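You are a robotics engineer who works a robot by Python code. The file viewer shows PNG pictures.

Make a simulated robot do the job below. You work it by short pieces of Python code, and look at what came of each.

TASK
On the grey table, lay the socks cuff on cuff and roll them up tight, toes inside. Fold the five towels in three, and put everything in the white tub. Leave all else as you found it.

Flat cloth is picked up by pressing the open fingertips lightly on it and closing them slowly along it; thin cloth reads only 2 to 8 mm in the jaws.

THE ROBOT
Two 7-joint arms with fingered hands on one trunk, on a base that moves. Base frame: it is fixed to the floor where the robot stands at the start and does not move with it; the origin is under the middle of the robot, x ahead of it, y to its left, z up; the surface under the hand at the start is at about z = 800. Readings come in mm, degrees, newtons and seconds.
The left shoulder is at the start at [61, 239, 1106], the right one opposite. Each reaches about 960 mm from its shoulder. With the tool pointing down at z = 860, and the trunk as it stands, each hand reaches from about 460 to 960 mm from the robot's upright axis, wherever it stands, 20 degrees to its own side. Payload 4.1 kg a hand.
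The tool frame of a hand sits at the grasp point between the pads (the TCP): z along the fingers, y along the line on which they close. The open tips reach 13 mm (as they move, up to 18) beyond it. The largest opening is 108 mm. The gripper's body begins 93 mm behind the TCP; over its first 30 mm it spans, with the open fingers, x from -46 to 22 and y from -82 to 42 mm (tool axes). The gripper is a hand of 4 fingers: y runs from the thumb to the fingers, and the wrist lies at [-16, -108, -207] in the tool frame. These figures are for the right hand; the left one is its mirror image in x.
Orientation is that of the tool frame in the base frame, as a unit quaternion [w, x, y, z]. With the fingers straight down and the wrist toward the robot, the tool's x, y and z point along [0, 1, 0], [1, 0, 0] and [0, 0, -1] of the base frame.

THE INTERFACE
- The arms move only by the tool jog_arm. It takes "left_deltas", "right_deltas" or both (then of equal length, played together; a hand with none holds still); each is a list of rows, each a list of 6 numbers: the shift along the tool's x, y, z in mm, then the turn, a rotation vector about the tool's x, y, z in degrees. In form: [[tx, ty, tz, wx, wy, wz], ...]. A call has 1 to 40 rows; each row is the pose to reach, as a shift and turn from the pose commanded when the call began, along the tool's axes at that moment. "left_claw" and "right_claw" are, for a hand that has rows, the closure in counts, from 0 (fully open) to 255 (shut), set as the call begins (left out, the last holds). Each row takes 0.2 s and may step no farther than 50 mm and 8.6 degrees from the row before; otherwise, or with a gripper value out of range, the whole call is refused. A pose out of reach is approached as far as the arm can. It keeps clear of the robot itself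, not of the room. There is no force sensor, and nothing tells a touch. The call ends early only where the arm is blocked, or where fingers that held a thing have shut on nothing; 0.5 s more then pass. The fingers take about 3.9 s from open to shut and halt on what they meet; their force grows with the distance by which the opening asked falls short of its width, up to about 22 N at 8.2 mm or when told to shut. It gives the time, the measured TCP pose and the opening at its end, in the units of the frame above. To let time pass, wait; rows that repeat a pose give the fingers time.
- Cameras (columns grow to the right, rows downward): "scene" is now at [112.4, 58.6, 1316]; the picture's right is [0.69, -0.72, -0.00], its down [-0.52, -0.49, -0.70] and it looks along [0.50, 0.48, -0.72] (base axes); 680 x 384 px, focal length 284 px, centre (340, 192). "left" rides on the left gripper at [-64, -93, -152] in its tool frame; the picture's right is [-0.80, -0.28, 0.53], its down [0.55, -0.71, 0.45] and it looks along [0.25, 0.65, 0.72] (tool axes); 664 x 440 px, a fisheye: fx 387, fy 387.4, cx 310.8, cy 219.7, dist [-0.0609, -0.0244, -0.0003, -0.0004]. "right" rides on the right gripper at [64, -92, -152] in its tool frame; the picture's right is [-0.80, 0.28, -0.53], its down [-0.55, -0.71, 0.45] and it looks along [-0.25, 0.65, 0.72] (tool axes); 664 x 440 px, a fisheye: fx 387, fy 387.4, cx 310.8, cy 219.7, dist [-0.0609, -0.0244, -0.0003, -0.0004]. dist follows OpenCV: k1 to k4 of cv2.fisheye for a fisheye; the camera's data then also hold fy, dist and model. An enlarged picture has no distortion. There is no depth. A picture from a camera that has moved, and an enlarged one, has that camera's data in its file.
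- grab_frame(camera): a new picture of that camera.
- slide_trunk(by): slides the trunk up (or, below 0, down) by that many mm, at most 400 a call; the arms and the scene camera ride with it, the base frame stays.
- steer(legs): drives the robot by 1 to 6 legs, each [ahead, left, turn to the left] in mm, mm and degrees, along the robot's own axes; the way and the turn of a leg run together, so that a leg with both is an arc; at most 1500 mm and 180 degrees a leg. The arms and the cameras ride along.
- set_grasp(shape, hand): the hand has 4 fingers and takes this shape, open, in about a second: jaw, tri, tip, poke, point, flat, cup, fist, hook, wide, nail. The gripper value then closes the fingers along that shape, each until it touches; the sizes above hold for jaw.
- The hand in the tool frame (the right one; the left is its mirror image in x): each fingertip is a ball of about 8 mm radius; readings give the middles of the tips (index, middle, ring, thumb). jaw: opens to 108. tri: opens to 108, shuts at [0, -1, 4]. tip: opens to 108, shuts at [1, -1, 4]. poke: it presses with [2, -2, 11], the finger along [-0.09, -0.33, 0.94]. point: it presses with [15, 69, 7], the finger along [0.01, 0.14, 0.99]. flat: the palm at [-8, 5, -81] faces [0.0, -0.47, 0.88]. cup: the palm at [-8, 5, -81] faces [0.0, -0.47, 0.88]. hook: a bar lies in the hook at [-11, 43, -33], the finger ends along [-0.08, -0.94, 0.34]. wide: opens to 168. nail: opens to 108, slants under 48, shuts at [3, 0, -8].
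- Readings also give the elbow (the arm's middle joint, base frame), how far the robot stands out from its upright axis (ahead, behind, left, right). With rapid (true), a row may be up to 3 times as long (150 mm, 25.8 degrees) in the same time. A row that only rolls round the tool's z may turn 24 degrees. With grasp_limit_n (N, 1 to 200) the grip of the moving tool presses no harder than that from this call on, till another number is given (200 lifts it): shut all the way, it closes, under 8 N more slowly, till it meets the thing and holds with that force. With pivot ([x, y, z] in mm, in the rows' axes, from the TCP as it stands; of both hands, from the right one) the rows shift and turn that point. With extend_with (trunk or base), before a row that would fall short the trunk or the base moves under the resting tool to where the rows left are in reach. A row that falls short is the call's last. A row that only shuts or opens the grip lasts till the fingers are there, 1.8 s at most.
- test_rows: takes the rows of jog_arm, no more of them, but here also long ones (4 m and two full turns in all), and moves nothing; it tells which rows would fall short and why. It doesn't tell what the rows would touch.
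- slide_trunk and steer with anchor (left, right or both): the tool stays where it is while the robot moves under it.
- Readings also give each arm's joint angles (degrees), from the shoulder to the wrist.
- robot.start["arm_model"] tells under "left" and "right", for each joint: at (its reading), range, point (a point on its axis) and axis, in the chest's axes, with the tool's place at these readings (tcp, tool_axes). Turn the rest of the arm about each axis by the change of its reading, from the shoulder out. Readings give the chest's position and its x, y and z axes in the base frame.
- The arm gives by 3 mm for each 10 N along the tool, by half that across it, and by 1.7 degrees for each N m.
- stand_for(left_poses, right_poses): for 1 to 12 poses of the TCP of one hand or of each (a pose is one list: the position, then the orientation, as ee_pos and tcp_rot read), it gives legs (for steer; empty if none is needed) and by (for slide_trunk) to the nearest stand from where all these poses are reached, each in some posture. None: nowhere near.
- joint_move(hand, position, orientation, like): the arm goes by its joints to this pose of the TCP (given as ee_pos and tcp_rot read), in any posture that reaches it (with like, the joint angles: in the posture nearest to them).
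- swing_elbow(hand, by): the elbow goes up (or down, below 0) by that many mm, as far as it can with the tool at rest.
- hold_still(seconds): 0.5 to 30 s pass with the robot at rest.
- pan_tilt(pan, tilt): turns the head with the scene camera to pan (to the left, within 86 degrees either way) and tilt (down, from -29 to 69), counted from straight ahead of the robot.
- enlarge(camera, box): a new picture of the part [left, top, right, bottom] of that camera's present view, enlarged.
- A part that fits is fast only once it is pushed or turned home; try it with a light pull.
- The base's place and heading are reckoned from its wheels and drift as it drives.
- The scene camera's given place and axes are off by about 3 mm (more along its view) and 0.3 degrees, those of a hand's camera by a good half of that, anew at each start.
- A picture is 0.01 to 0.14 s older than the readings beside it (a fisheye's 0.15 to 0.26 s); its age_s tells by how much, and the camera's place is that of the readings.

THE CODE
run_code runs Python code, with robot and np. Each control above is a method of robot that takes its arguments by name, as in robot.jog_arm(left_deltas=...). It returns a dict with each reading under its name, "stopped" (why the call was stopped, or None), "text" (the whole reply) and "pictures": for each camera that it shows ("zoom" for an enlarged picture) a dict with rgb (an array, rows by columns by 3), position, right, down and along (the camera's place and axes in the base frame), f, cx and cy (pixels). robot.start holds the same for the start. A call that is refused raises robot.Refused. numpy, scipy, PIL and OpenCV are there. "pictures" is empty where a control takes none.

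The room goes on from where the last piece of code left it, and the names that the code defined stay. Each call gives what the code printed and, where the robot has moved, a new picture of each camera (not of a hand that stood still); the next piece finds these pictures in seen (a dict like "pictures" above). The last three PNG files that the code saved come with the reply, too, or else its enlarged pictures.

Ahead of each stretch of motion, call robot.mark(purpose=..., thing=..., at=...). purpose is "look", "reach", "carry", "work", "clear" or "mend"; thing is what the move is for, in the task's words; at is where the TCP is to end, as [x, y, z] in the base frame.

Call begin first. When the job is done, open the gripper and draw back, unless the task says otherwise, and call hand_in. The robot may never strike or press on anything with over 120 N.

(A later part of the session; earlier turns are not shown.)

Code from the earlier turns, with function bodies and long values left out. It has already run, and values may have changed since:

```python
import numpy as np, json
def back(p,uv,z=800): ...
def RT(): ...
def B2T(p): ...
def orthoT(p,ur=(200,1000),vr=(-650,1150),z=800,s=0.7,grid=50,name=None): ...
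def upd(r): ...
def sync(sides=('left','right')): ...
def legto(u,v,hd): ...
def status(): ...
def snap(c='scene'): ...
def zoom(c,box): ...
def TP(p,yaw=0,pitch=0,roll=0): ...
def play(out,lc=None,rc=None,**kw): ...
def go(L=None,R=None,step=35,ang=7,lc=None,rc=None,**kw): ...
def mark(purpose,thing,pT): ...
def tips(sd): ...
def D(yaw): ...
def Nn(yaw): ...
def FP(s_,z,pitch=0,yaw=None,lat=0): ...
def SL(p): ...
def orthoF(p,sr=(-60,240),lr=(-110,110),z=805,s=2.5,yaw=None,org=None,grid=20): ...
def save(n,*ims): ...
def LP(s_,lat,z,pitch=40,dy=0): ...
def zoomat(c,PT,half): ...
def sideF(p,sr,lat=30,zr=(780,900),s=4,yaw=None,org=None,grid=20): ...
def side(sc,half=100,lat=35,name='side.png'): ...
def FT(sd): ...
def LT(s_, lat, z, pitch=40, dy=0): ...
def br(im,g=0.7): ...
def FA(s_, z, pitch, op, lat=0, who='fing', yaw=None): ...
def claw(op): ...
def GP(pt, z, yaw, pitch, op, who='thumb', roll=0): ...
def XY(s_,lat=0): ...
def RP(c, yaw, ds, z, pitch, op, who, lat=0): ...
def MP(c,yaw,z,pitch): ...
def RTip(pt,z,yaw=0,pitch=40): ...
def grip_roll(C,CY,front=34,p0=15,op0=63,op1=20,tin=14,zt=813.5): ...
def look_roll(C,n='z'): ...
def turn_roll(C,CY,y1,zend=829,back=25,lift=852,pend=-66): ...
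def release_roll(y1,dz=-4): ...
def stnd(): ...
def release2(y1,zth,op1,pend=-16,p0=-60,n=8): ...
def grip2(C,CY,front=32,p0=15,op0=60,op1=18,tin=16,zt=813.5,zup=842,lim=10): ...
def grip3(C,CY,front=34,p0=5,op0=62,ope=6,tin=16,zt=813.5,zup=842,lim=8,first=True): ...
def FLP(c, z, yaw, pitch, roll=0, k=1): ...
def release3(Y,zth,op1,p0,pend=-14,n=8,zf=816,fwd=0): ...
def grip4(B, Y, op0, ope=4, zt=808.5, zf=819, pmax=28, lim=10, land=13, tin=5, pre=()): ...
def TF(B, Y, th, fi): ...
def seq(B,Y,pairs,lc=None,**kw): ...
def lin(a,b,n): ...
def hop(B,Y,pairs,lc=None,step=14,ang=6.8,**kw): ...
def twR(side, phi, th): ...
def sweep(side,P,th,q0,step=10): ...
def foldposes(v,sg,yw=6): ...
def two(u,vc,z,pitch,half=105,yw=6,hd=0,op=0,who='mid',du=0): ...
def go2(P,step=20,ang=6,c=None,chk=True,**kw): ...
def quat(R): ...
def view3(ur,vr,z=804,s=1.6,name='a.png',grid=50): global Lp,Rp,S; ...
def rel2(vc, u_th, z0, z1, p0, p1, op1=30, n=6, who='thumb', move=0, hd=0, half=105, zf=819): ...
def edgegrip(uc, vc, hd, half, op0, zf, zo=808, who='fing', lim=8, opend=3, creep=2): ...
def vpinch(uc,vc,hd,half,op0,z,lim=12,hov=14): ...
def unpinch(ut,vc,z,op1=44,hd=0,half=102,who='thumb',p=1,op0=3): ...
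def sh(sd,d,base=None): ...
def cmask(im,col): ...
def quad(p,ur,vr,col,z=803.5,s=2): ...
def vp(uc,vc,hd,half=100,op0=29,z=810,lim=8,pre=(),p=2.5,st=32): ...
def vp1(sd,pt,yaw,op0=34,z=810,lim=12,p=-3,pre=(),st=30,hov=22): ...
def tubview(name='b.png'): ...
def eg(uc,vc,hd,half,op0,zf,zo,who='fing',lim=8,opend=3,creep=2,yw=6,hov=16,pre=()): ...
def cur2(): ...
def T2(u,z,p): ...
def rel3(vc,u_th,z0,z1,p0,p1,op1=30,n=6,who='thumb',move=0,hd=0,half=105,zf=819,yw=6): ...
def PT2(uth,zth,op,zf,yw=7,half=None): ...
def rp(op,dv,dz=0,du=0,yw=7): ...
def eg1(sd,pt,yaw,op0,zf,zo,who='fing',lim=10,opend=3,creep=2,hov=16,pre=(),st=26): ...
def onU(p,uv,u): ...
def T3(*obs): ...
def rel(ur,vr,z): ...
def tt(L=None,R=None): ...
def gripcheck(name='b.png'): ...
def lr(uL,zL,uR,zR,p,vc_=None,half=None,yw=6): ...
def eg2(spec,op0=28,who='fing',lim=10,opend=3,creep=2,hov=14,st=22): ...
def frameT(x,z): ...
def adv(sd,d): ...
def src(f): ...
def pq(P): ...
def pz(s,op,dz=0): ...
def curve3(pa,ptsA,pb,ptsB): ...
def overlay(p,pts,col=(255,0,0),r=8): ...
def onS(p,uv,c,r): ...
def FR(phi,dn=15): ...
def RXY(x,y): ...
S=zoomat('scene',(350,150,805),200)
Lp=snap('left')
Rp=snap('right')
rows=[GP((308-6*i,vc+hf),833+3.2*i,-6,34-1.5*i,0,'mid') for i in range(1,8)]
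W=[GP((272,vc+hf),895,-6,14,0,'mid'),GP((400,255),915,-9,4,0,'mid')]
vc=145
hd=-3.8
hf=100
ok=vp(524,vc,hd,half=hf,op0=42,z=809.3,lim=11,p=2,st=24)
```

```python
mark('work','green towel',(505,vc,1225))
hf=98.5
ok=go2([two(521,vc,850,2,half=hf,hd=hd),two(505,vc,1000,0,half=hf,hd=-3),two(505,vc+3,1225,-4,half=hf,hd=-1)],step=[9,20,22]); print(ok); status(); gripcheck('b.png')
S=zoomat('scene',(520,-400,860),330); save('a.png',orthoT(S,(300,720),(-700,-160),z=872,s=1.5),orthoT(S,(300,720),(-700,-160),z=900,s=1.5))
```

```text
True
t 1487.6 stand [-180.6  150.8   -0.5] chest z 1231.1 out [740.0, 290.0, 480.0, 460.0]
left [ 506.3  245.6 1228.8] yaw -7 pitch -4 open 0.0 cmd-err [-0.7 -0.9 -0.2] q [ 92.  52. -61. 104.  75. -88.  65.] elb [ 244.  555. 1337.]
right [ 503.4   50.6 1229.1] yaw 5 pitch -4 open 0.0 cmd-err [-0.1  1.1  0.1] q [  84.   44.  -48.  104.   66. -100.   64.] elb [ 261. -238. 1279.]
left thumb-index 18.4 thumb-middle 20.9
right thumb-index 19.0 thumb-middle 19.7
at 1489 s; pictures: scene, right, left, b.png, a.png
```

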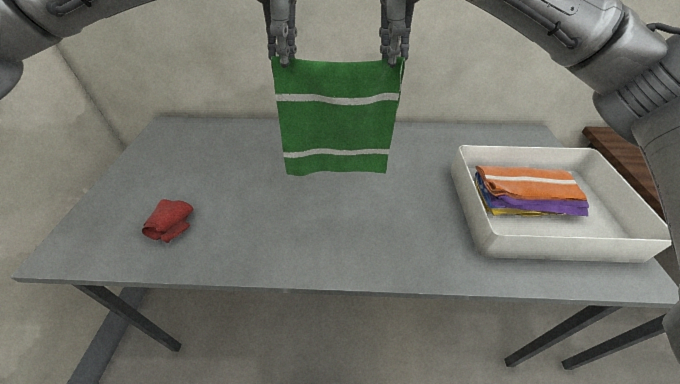

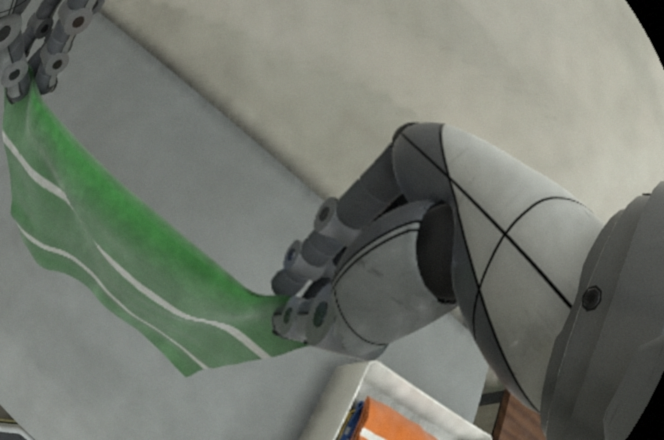

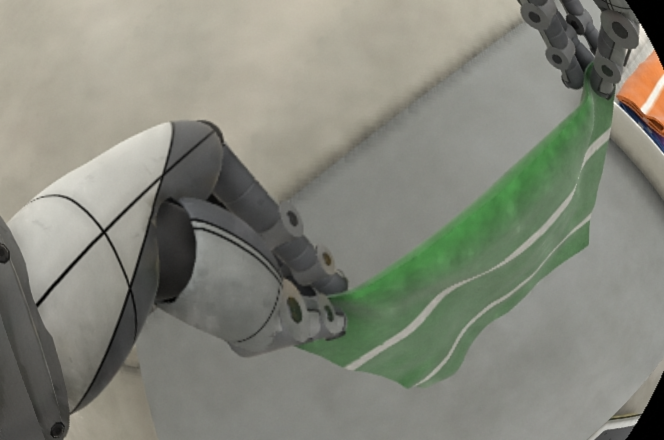

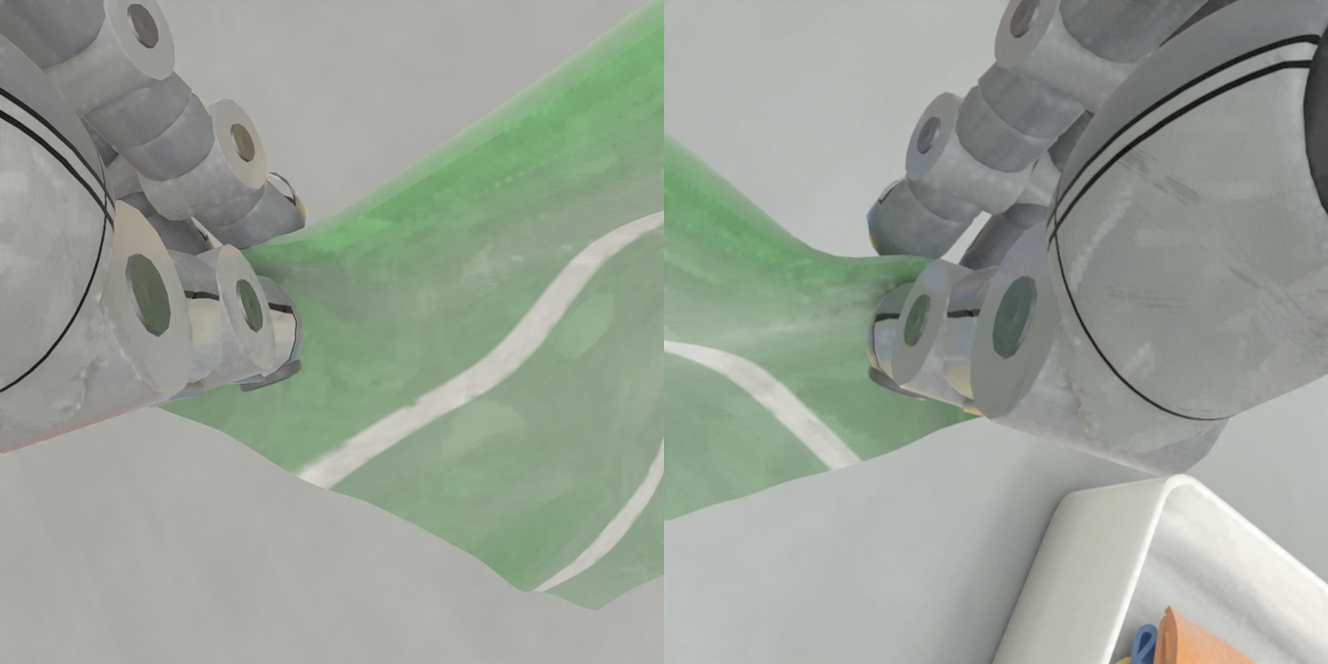

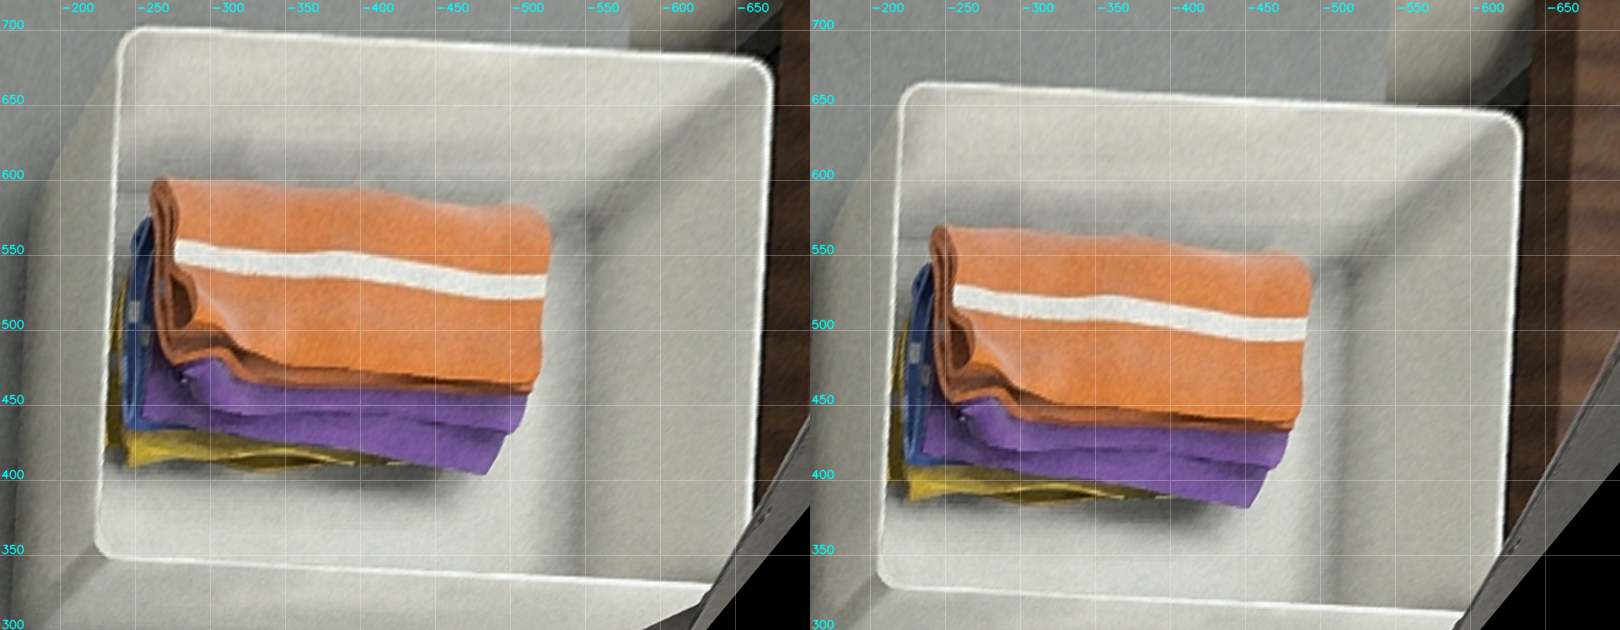

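```python
mark('carry','green towel',(503,-403,1228))
upd(robot.steer(legs=[legto(-183,-400,-1.0)])); sync(); status(); c,h_,d_=cur2(); print(c,h_,d_)
S=zoomat('scene',(c[0],c[1],930),220); zl=zoomat('left',(c[0],c[1],920),170); zr=zoomat('right',(c[0],c[1],920),170)
save('a.png',br(S['rgb'],0.8)); save('b.png',br(zl['rgb'],0.7),br(zr['rgb'],0.7))
```

```text
t 1492.8 stand [-182.3 -409.3   -0.8] chest z 1231.2 out [740.0, 290.0, 480.0, 460.0]
left [ 508.9 -314.9 1228.1] yaw -7 pitch -4 open 0.0 cmd-err [0. 0. 0.] q [ 92.  52. -61. 104.  75. -88.  65.] elb [ 247.   -4. 1337.]
right [ 505.1 -509.9 1228.6] yaw 5 pitch -4 open 0.0 cmd-err [0. 0. 0.] q [  84.   44.  -47.  103.   66. -100.   63.] elb [ 261. -797. 1280.]
[ 506.7 -412.4 1224.4] 97.54583968442302 -1.1147961852733659
at 1494 s; pictures: scene, right, left, a.png, b.png
```

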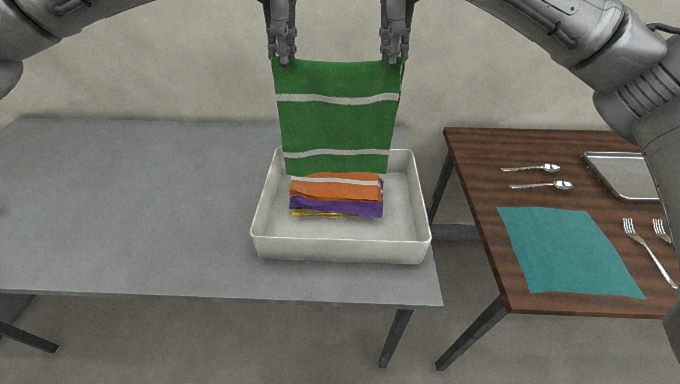

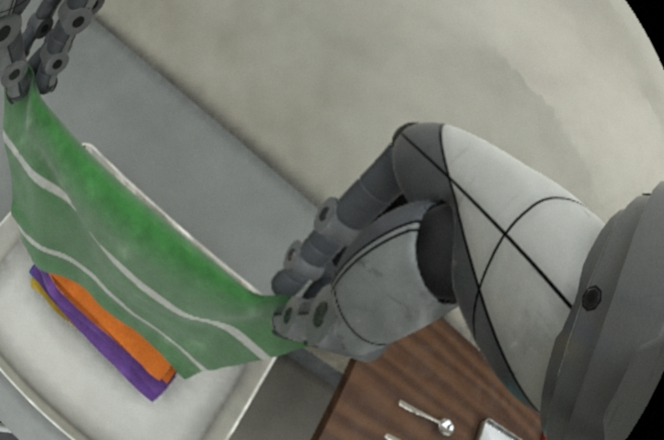

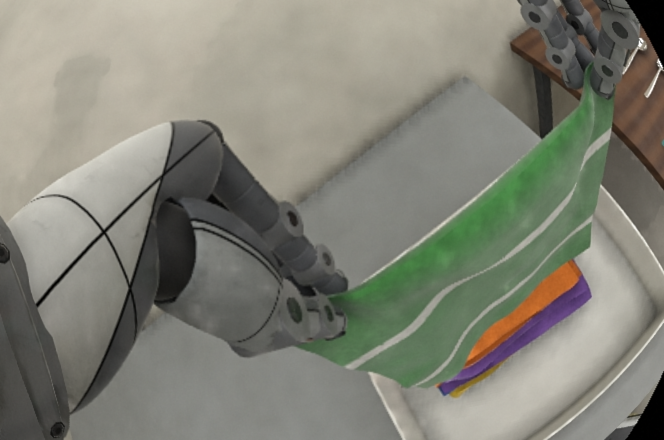

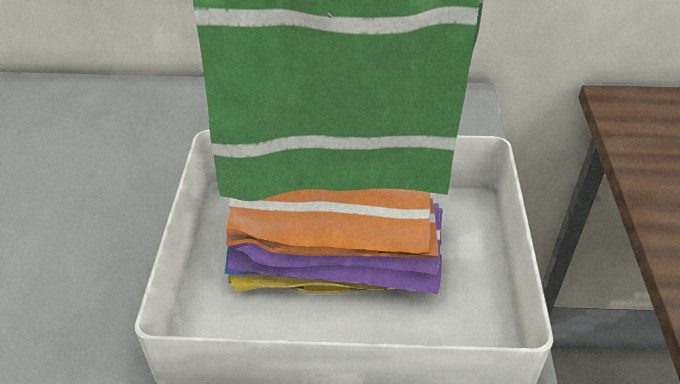

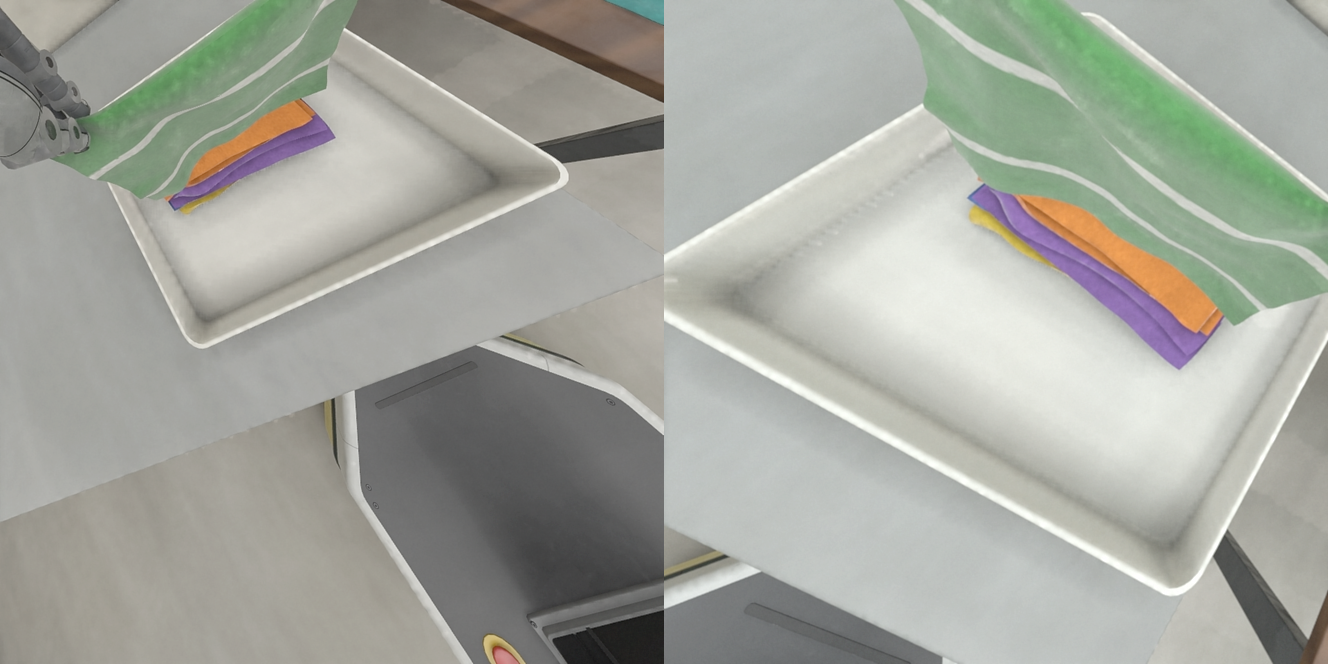

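```python
print('edge R',T3((S,(448,194)),(zl,(327,87)),(zr,(1233-664,325))))
print('edge L',T3((S,(219,196)),(zl,(160,199)),(zr,(975-664,175))))
print('stripe L',T3((S,(212,151)),(zl,(147,198)),(zr,(951-664,132))),'stripe R',T3((S,(454,144)),(zl,(328,61)),(zr,(1263-664,310))))
print('orange hair R',T3((S,(429,253)),(zl,(311,118)),(zr,(1201-664,334))))
print('purple bottom R',T3((S,(439,293)),(zl,(335,137)),(zr,(1180-664,369))))
for uv in [(230,225),(280,245),(340,249),(429,253),(229,204),(340,207),(429,214)]: print(uv,B2T(back(S,uv,873)).round(0))
for uv in [(250,198),(300,190),(350,189),(400,191)]: print('edge',B2T(back(S,uv,953)).round(0))
```

```text
edge R (array([ 477.1, -529.2,  954.9]), array([0.6, 2. , 1.8]))
edge L (array([ 477.9, -287.6,  949.4]), array([ 9.1,  4. , 12.9]))
stripe L (array([ 480.5, -284.9, 1011.5]), array([5.2, 1.8, 6.7])) stripe R (array([ 488.3, -530.5, 1014.4]), array([0.7, 0.5, 0.2]))
orange hair R (array([ 468.7, -517.5,  867.5]), array([2.1, 0.8, 2.8]))
purple bottom R (array([ 436.9, -527.1,  832.2]), array([0.1, 0.7, 0.8]))
(230, 225) [ 513. -277.  873.]
(280, 245) [ 479. -340.  873.]
(340, 249) [ 472. -411.  873.]
(429, 253) [ 464. -514.  873.]
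(229, 204) [ 550. -272.  873.]
(340, 207) [ 543. -411.  873.]
(429, 214) [ 529. -521.  873.]
edge [ 475. -313.  953.]
edge [ 487. -367.  953.]
edge [ 488. -422.  953.]
edge [ 484. -477.  953.]
at 1494 s; pictures: none, as the robot has not moved
```

```python
vc=-401; hf=98.5; hd=-3
mark('carry','green towel',(630,vc,1012))
P=[two(u,vc,z,p,half=hf,hd=hd) for u,z,p in [(490,1160,-5),(517,1144,-6),(554,1123,-6),(598,1069,-2),(630,1012,7)]]
ok=go2(P,step=[12,8,12,16,16],ang=5); print(ok); status()
S=zoomat('scene',(520,-400,875),170); save('a.png',br(S['rgb'],0.7))
save('c.png',orthoT(S,(420,660),(-580,-220),z=876,s=2))
```

```text
True
t 1500.2 stand [-182.3 -409.3   -0.8] chest z 1231.0 out [860.0, 290.0, 460.0, 430.0]
left [ 634.9 -302.2 1016.5] yaw -9 pitch 7 open 0.0 cmd-err [0.2 0.4 0.5] q [ 73.  43. -71.  88.  44. -61.  63.] elb [ 262.  -20. 1199.]
right [ 624.2 -499.  1016. ] yaw 3 pitch 7 open 0.0 cmd-err [-0.1  0.4  0. ] q [ 68.  35. -61.  87.  37. -72.  63.] elb [ 259. -770. 1152.]
at 1501 s; pictures: scene, right, left, a.png, c.png
```

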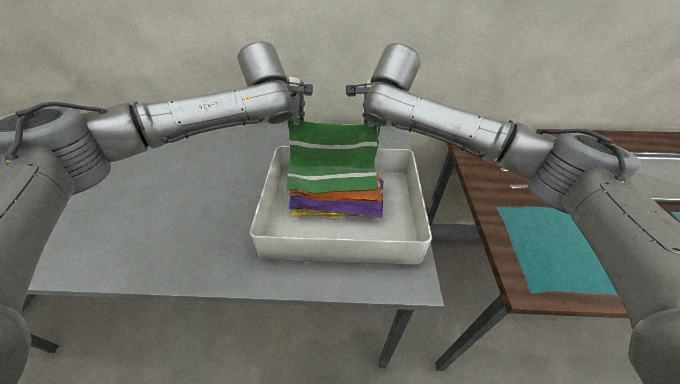

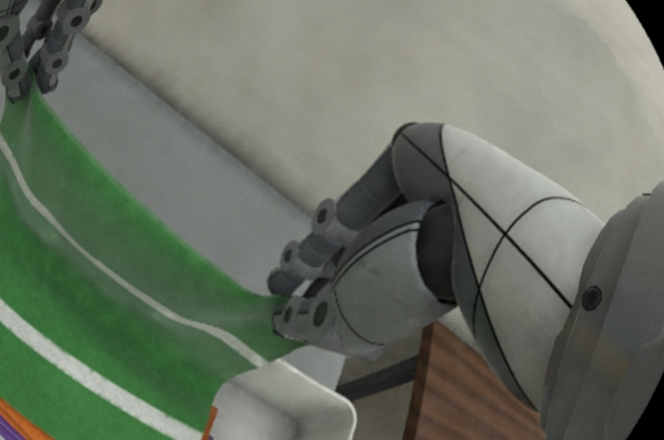

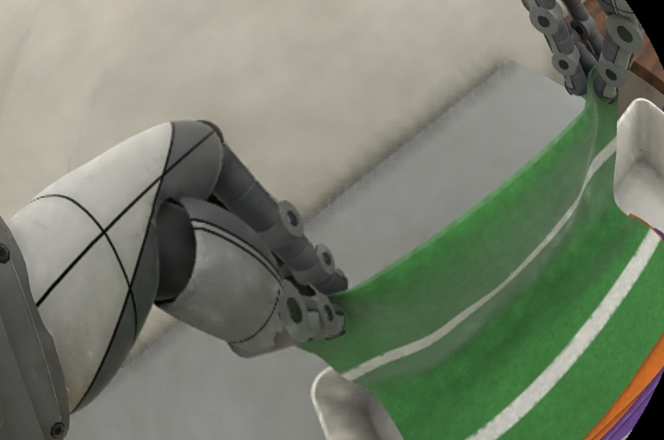

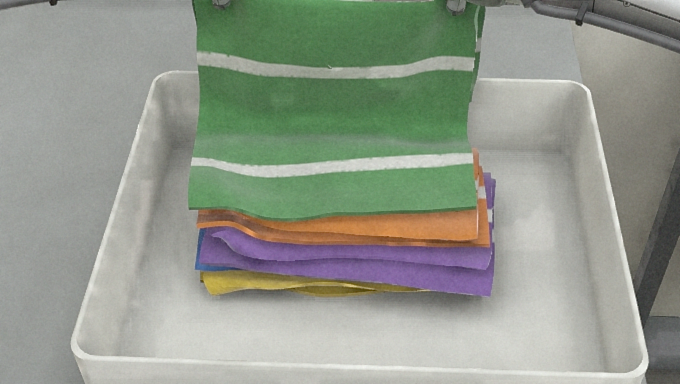

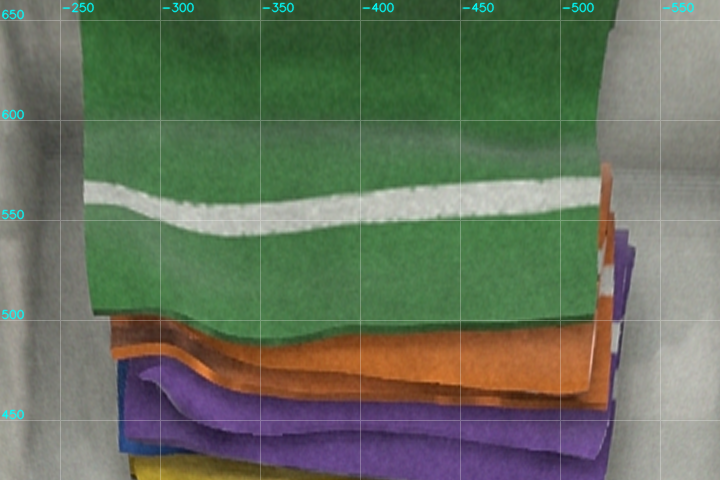

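```python
mark('work','green towel',(511,-397,906))
P=[two(u,v_,z,p,half=hf,hd=h) for u,v_,z,p,h in [(634,-400,998,15,-1),(595,-398,984,25,0.5),(548,-396,944,28,1),(511,-395,906,27,1)]]
ok=go2(P,step=[8,14,16,14],ang=5); vc=-395; hd=1; print(ok); status()
S=zoomat('scene',(540,-400,880),170); save('a.png',br(S['rgb'],0.7))
Lp=snap('left'); Rp=snap('right'); save('b.png',br(Lp['rgb'],0.6),br(Rp['rgb'],0.6))
```

```text
True
t 1504.2 stand [-182.3 -409.3   -0.8] chest z 1231.0 out [720.0, 290.0, 520.0, 490.0]
left [ 507.1 -296.5  910.1] yaw -5 pitch 27 open 0.0 cmd-err [-0.3 -0.1  0.5] q [ 47.  46. -73. 110.  -8. -67.  90.] elb [ 173.   42. 1060.]
right [ 510.9 -493.4  909.8] yaw 7 pitch 27 open 0.0 cmd-err [-0.   0.3  0.2] q [ 43.  38. -66. 107.  -9. -66.  80.] elb [ 162. -830. 1020.]
at 1504 s; pictures: scene, right, left, a.png, b.png
```

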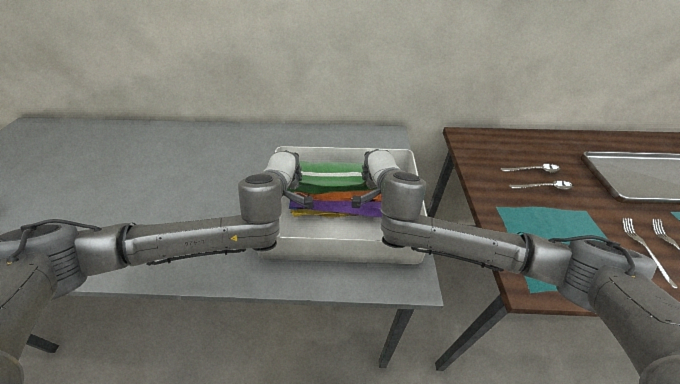

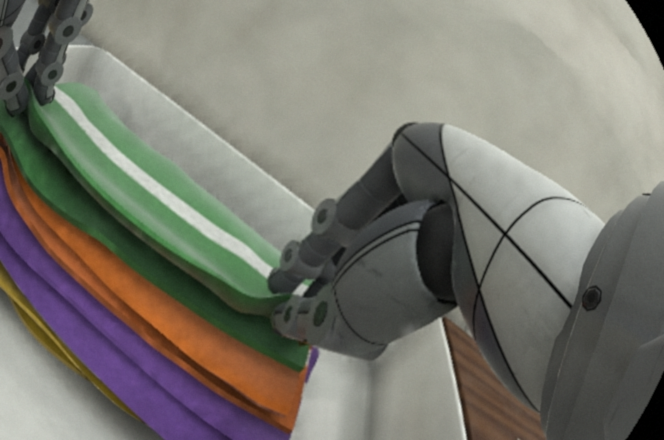

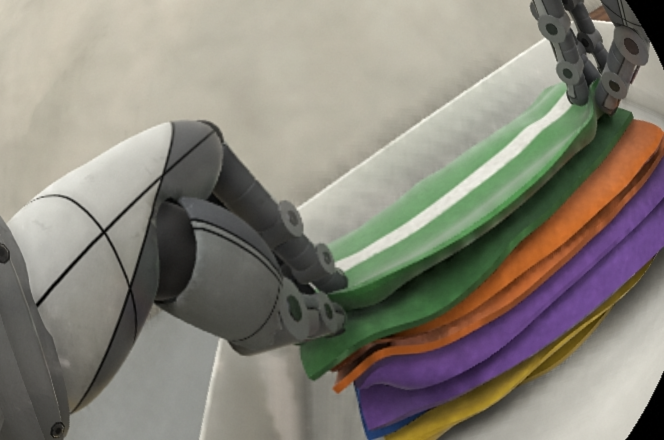

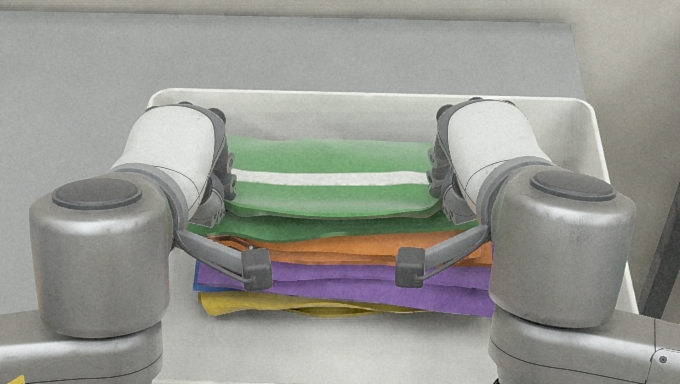

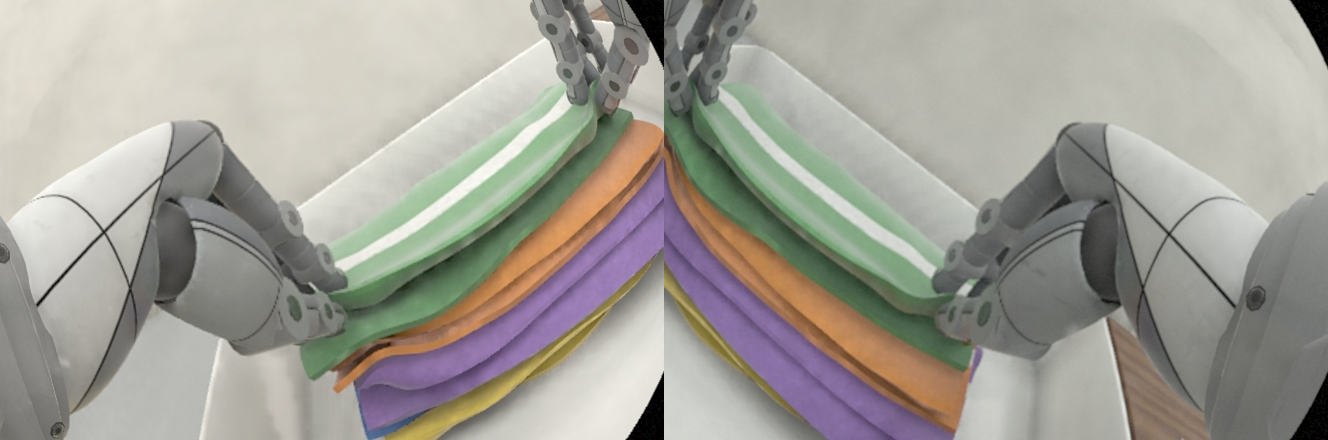

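```python
seq=[(513,906,32,3),(512,904,29,8),(510,903,24,14),(507,901,18,20),(503,899,13,25),(498,897,8,28),(492,896,4,28),(486,897,2,28)]
rows=[two(u,vc,z,p,half=hf,hd=hd,op=o,who='fing') for u,z,p,o in seq]
up=RT()@np.array([0,0,7.])
ok=play({'left':[(r[0][0]+up,r[0][1]) for r in rows],'right':[r[1] for r in rows]},lc=claw(28),rc=claw(28)); print(ok)
mark('clear','green towel',(480,vc,1030))
ok=ok and go2([two(462,vc,935,0,half=hf,hd=hd),two(490,vc,1040,-8,half=hf+15,hd=hd)],step=[10,22]); status()
S=zoomat('scene',(540,-400,875),170); save('a.png',br(S['rgb'],0.7))
zl=zoomat('left',(540,-400,875),170); zr=zoomat('right',(540,-400,875),170); save('b.png',br(zl['rgb']),br(zr['rgb']))
```

```text
True
t 1508.8 stand [-182.3 -409.3   -0.8] chest z 1230.6 out [740.0, 290.0, 520.0, 480.0]
left [ 488.4 -281.3 1045.3] yaw -5 pitch -8 open 28.1 cmd-err [-0.2  0.3  1.3] q [ 71.  52. -62. 113.  59. -85.  70.] elb [ 234.   34. 1213.]
right [ 492.2 -507.9 1044.5] yaw 7 pitch -8 open 29.5 cmd-err [-0.4  0.5  0.5] q [ 67.  42. -54. 109.  54. -92.  64.] elb [ 243. -815. 1164.]
at 1509 s; pictures: scene, right, left, a.png, b.png
```

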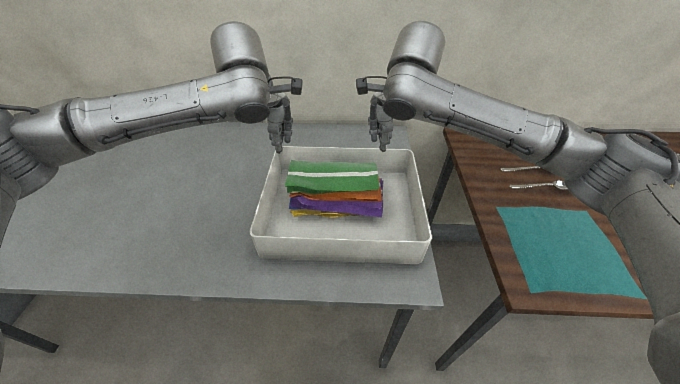

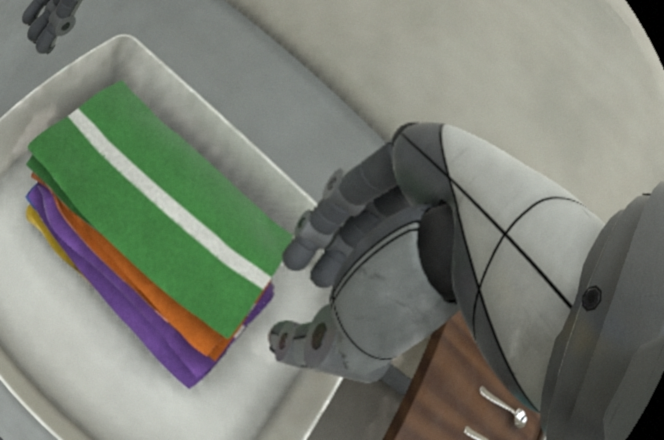

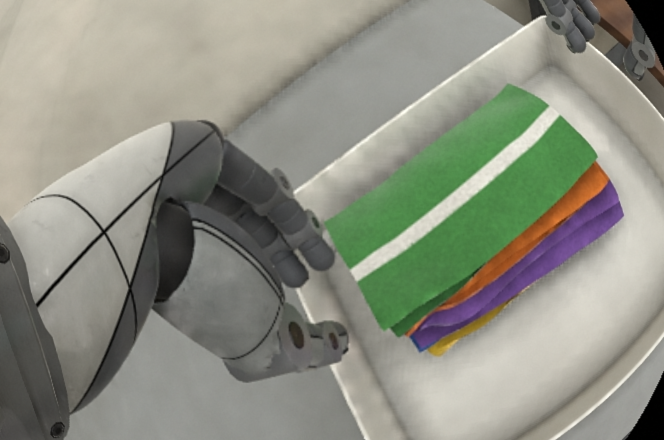

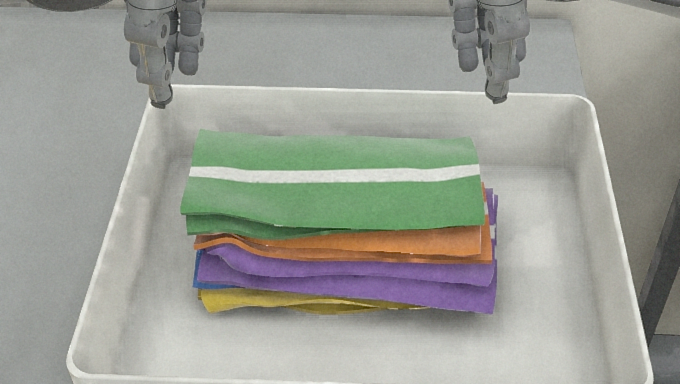

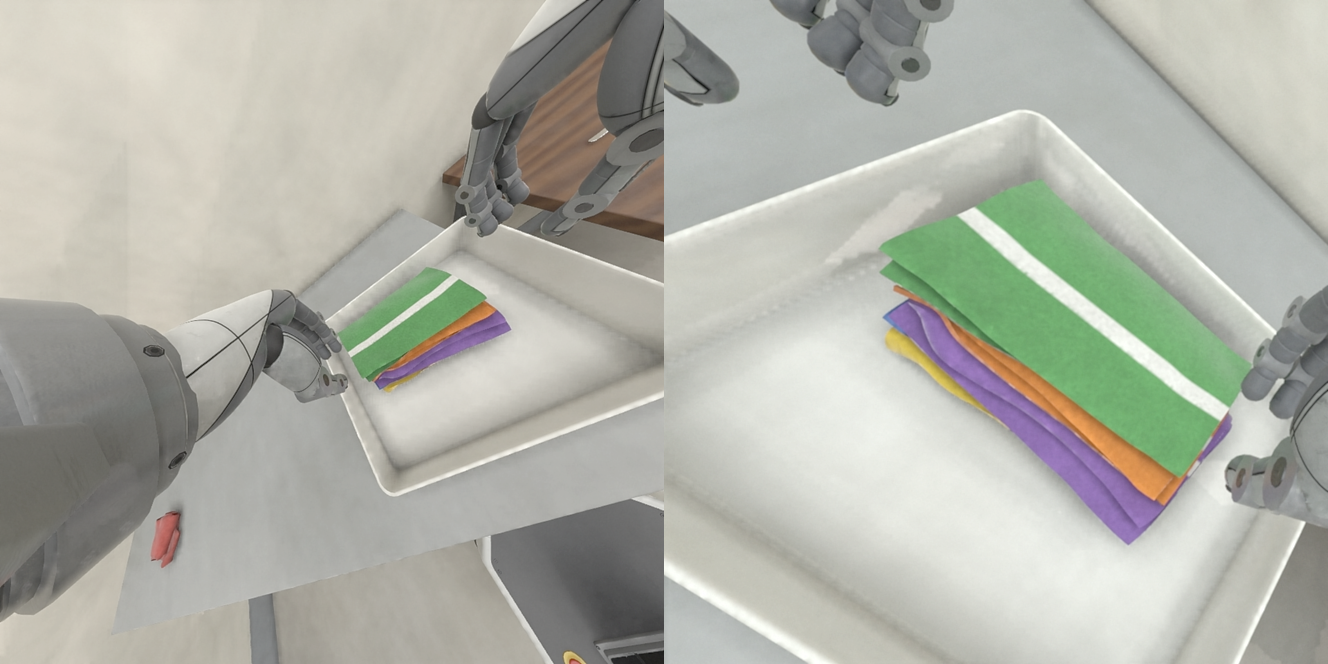

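```python
print('hair L',T3((S,(181,211)),(zr,(879-664,247))))
print('edge L',T3((S,(187,235)),(zr,(880-664,271))))
print('hair R',T3((S,(485,224)),(zr,(1180-664,477)),(zl,(486,298))))
print('stripe L',T3((S,(189,172)),(zr,(965-664,212))),'stripe R',T3((S,(480,171)),(zr,(1226-664,415)),(zl,(454,278))))
print('far L',T3((S,(199,129)),(zr,(1040-664,180))),'far R',T3((S,(471,138)),(zl,(428,267))))
print('yellow L',T3((S,(206,311)),(zr,(885-664,345))),'blue L',T3((S,(192,287)),(zr,(882-664,316))))
S2=zoomat('scene',(480,-400,850),270); save('a.png',orthoT(S2,(280,700),(-680,-150),z=900,s=1.3),orthoT(S2,(280,700),(-680,-150),z=806,s=1.3))
Lp=snap('left'); save('b.png',orthoT(Lp,(280,700),(-680,-150),z=900,s=1.3),orthoT(Lp,(280,700),(-680,-150),z=806,s=1.3))
```

```text
hair L (array([ 491.7, -268.3,  903.5]), array([0.6, 0.6]))
edge L (array([ 484.4, -270.7,  883.1]), array([0.1, 0.1]))
hair R (array([ 490.6, -521.2,  886.8]), array([0.9, 0.3, 1.1]))
stripe L (array([ 553.8, -266.4,  889.6]), array([1.3, 1.3])) stripe R (array([ 555.8, -524. ,  886.5]), array([0.8, 0.7, 0.1]))
far L (array([ 628.2, -265.6,  876.3]), array([1.5, 1.5])) far R (array([ 621.4, -523.9,  870.1]), array([1.4, 1.4]))
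yellow L (array([ 457.4, -281.4,  814.8]), array([0.5, 0.5])) blue L (array([ 470.5, -270.1,  831.7]), array([0.6, 0.6]))
at 1509 s; pictures: a.png, b.png
```

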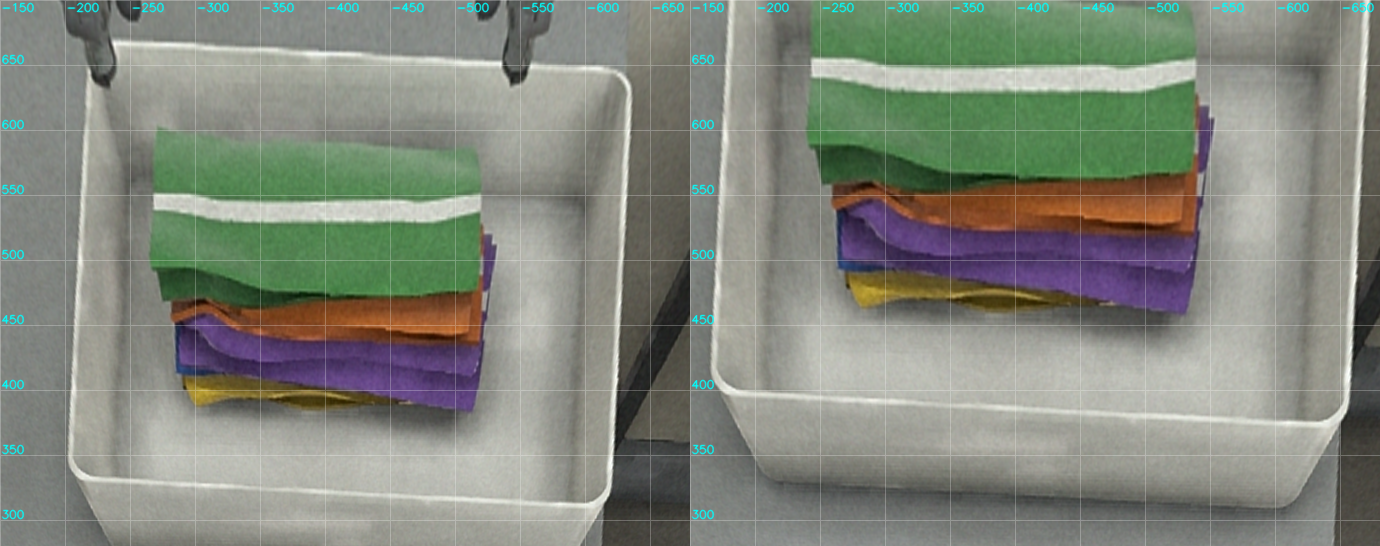

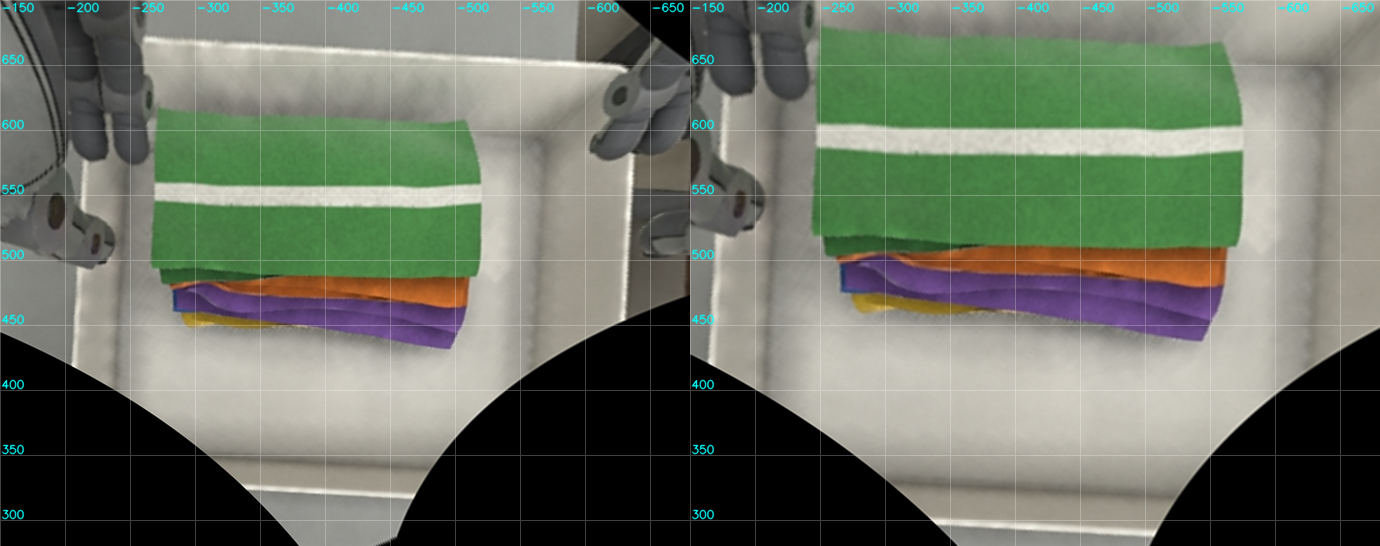

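```python
mark('reach','socks',(490,540,1045))
upd(robot.steer(legs=[legto(-170,410,0)])); sync(); status()
S=zoomat('scene',(405,630,815),110); save('a.png',br(S['rgb'],0.6))
save('b.png',orthoT(S,(300,520),(520,760),z=803,s=3,grid=20))
zl=zoomat('left',(405,630,815),120); save('c.png',br(zl['rgb'],0.6))
```

```text
t 1513.3 stand [-181.3  396.3    0.8] chest z 1230.6 out [740.0, 290.0, 520.0, 480.0]
left [ 482.4  541.9 1045.4] yaw -4 pitch -8 open 28.1 cmd-err [0. 0. 0.] q [ 71.  52. -62. 113.  59. -84.  70.] elb [ 221.  852. 1213.]
right [ 491.6  314.9 1043.8] yaw 8 pitch -8 open 29.5 cmd-err [0. 0. 0.] q [ 67.  42. -54. 109.  54. -92.  64.] elb [ 249.    2. 1164.]
at 1513 s; pictures: scene, right, left, a.png, b.png, c.png
```

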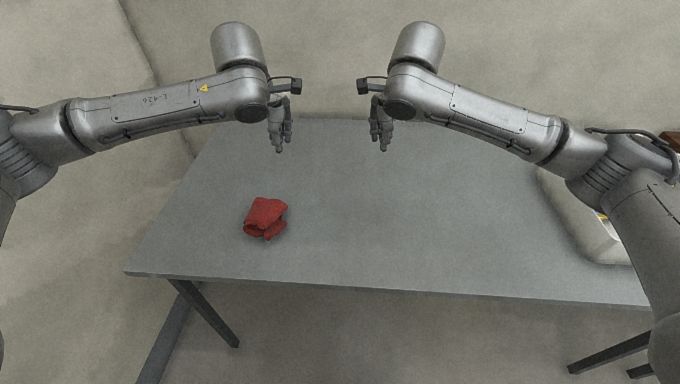

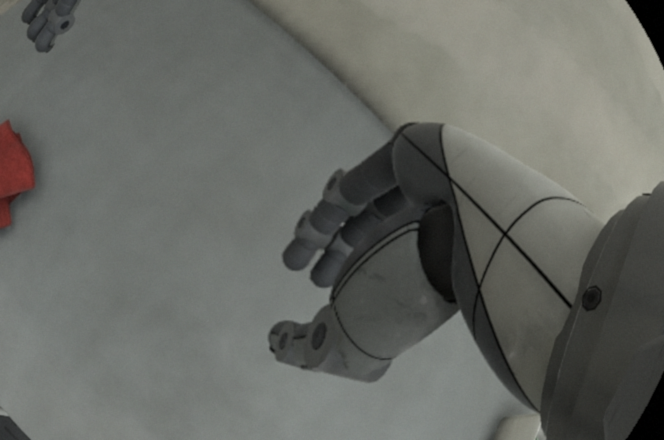

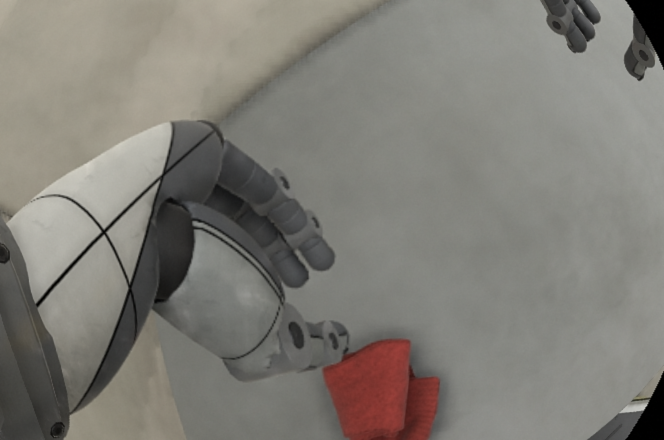

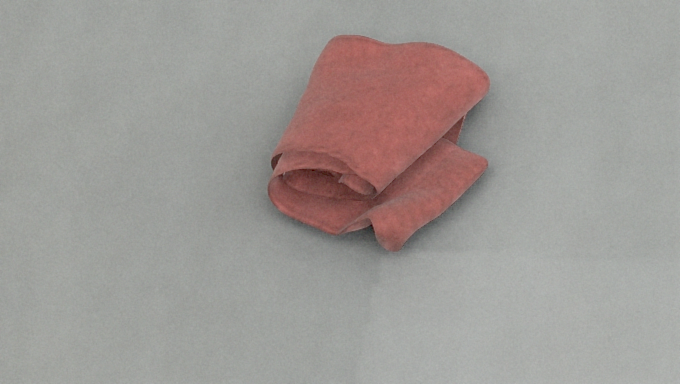

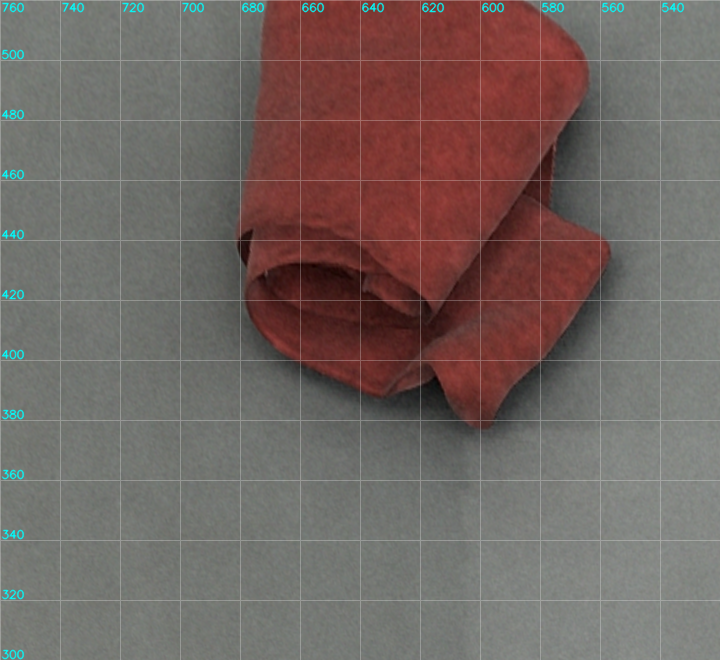

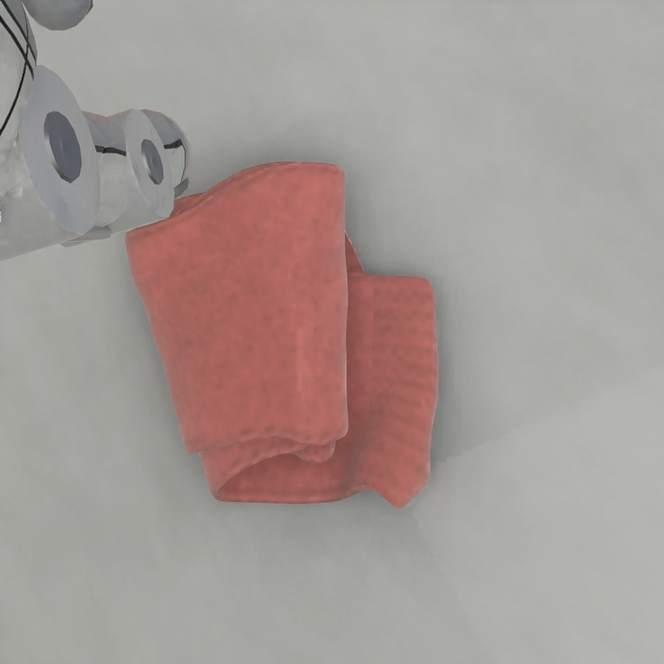

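```python
for n,a,b in [('cuff far',(487,162),(432,281)),('cuff near',(390,250),(402,507)),('front near',(376,193),(345,434)),('front far',(489,83),(343,168)),('back near',(273,160),(188,448)),('back far',(338,37),(128,236)),('back bottom near',(272,198),(216,497)),('bottom near mid',(340,234),(345,500))]:
    print(n,T3((S,a),(zl,b)))
save('b.png',orthoT(zl,(330,500),(520,720),z=822,s=3.5,grid=20))
```

```text
cuff far (array([432.6, 553.4, 809.8]), array([2., 2.]))
cuff near (array([375.5, 603.1, 807.3]), array([2.9, 2.9]))
front near (array([403.4, 609.7, 819.5]), array([0.9, 0.9]))
front far (array([482.9, 558.1, 819.3]), array([1.9, 1.9]))
back near (array([424.7, 671.2, 820.3]), array([0.8, 0.8]))
back far (array([502.8, 649. , 836.9]), array([0.1, 0.1]))
back bottom near (array([405.7, 670.8, 811.7]), array([0.7, 0.7]))
bottom near mid (array([385.1, 627.2, 806.5]), array([2., 2.]))
at 1513 s; pictures: b.png
```

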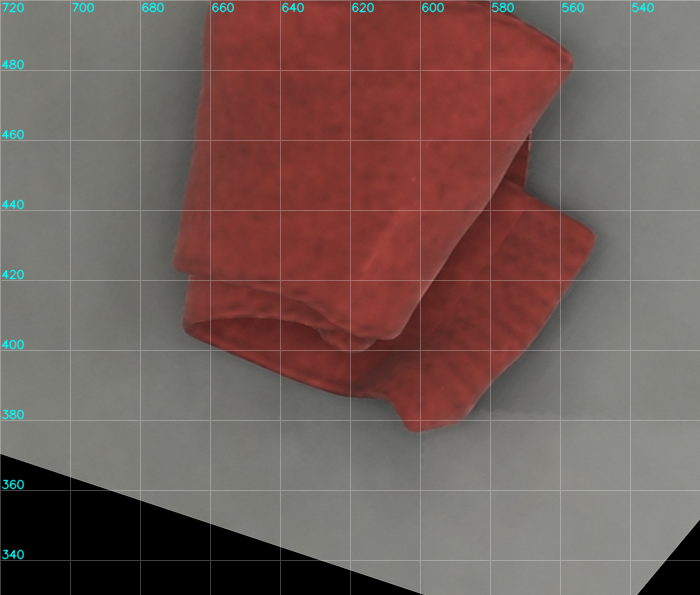

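```python
eN=[(188,448),(215,449),(245,443),(275,437),(300,440),(325,443),(345,434)]
curve3(S,[(285,151),(305,149),(325,152),(345,162),(360,175)],zl,eN)
eF=[(128,236),(165,222),(200,200),(240,175),(280,163),(320,163),(343,168)]
curve3(S,[(355,36),(385,44),(410,42),(435,44),(460,56),(480,70)],zl,eF)
S1=zoomat('scene',(420,630,818),50); save('a.png',br(S1['rgb'],0.5))
```

```text
(285, 151) [([423.0, 662.0, 831.0], [195.0, 448.0])]
(305, 149) [([419.0, 649.0, 839.0], [221.0, 448.0])]
(325, 152) [([416.0, 637.0, 840.0], [250.0, 442.0])]
(345, 162) [([412.0, 626.0, 836.0], [281.0, 438.0])]
(360, 175) [([407.0, 618.0, 832.0], [311.0, 441.0])]
(355, 36) [([500.0, 637.0, 841.0], [148.0, 228.0])]
(385, 44) [([500.0, 621.0, 834.0], [185.0, 209.0])]
(410, 42) [([499.0, 606.0, 837.0], [212.0, 193.0])]
(435, 44) [([499.0, 591.0, 835.0], [242.0, 174.0])]
(460, 56) [([497.0, 578.0, 828.0], [277.0, 164.0]), ([496.0, 577.0, 828.0], [280.0, 163.0])]
(480, 70) [([491.0, 566.0, 822.0], [312.0, 163.0])]
at 1513 s; pictures: a.png
```

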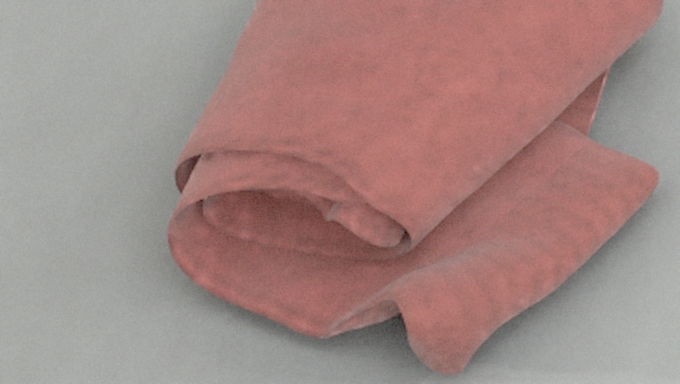

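```python
yw=-113; p0=np.array([442.,650]); d=D(yw)
W=[GP(p0-8*d,900,yw,-16,40,'fing'),GP(p0,852,yw,-16,40,'fing'),GP(p0,838,yw,-16,40,'fing')]
W2=[GP(p0+30*d,837,yw,-16,40,'fing'),GP(p0+62*d,836,yw,-16,40,'fing')]
RP=TP((430,150,1050),10,0)
print(tt(L=W+W2)); print(tt(R=[RP]))
mark('reach','socks',(442,650,840))
ok=go(L=[W[0]],R=[RP],step=24,ang=7,lc=claw(40)) and go(L=W[1:],step=[14,5]); status(); print(tips('left'))
S=zoomat('scene',(440,620,820),90); zl=zoom('left',[200,150,490,440]); save('a.png',br(zl['rgb'],0.6),br(S['rgb'],0.6))
```

```text
every row is in reach
every row is in reach
t 1518.6 stand [-181.3  396.3    0.8] chest z 1231.4 out [730.0, 290.0, 550.0, 630.0]
left [452.5 674.4 849.4] yaw -113 pitch -16 open 38.7 cmd-err [ 0.5  0.7 -0.5] q [ 59.  53. -65.  89.  97. -75. -71.] elb [ 188.  878. 1153.]
right [ 430.   151.  1050.7] yaw 10 pitch -0 open 29.5 cmd-err [-0.   1.   0.7] q [ 49.  68. -42. 129.  53. -80.  58.] elb [ 121. -148. 1174.]
[[435.  654.5 838.8]
 [451.1 647.9 838.6]
 [467.8 639.2 841.3]
 [465.3 699.2 854.1]]
at 1519 s; pictures: scene, right, left, a.png
```

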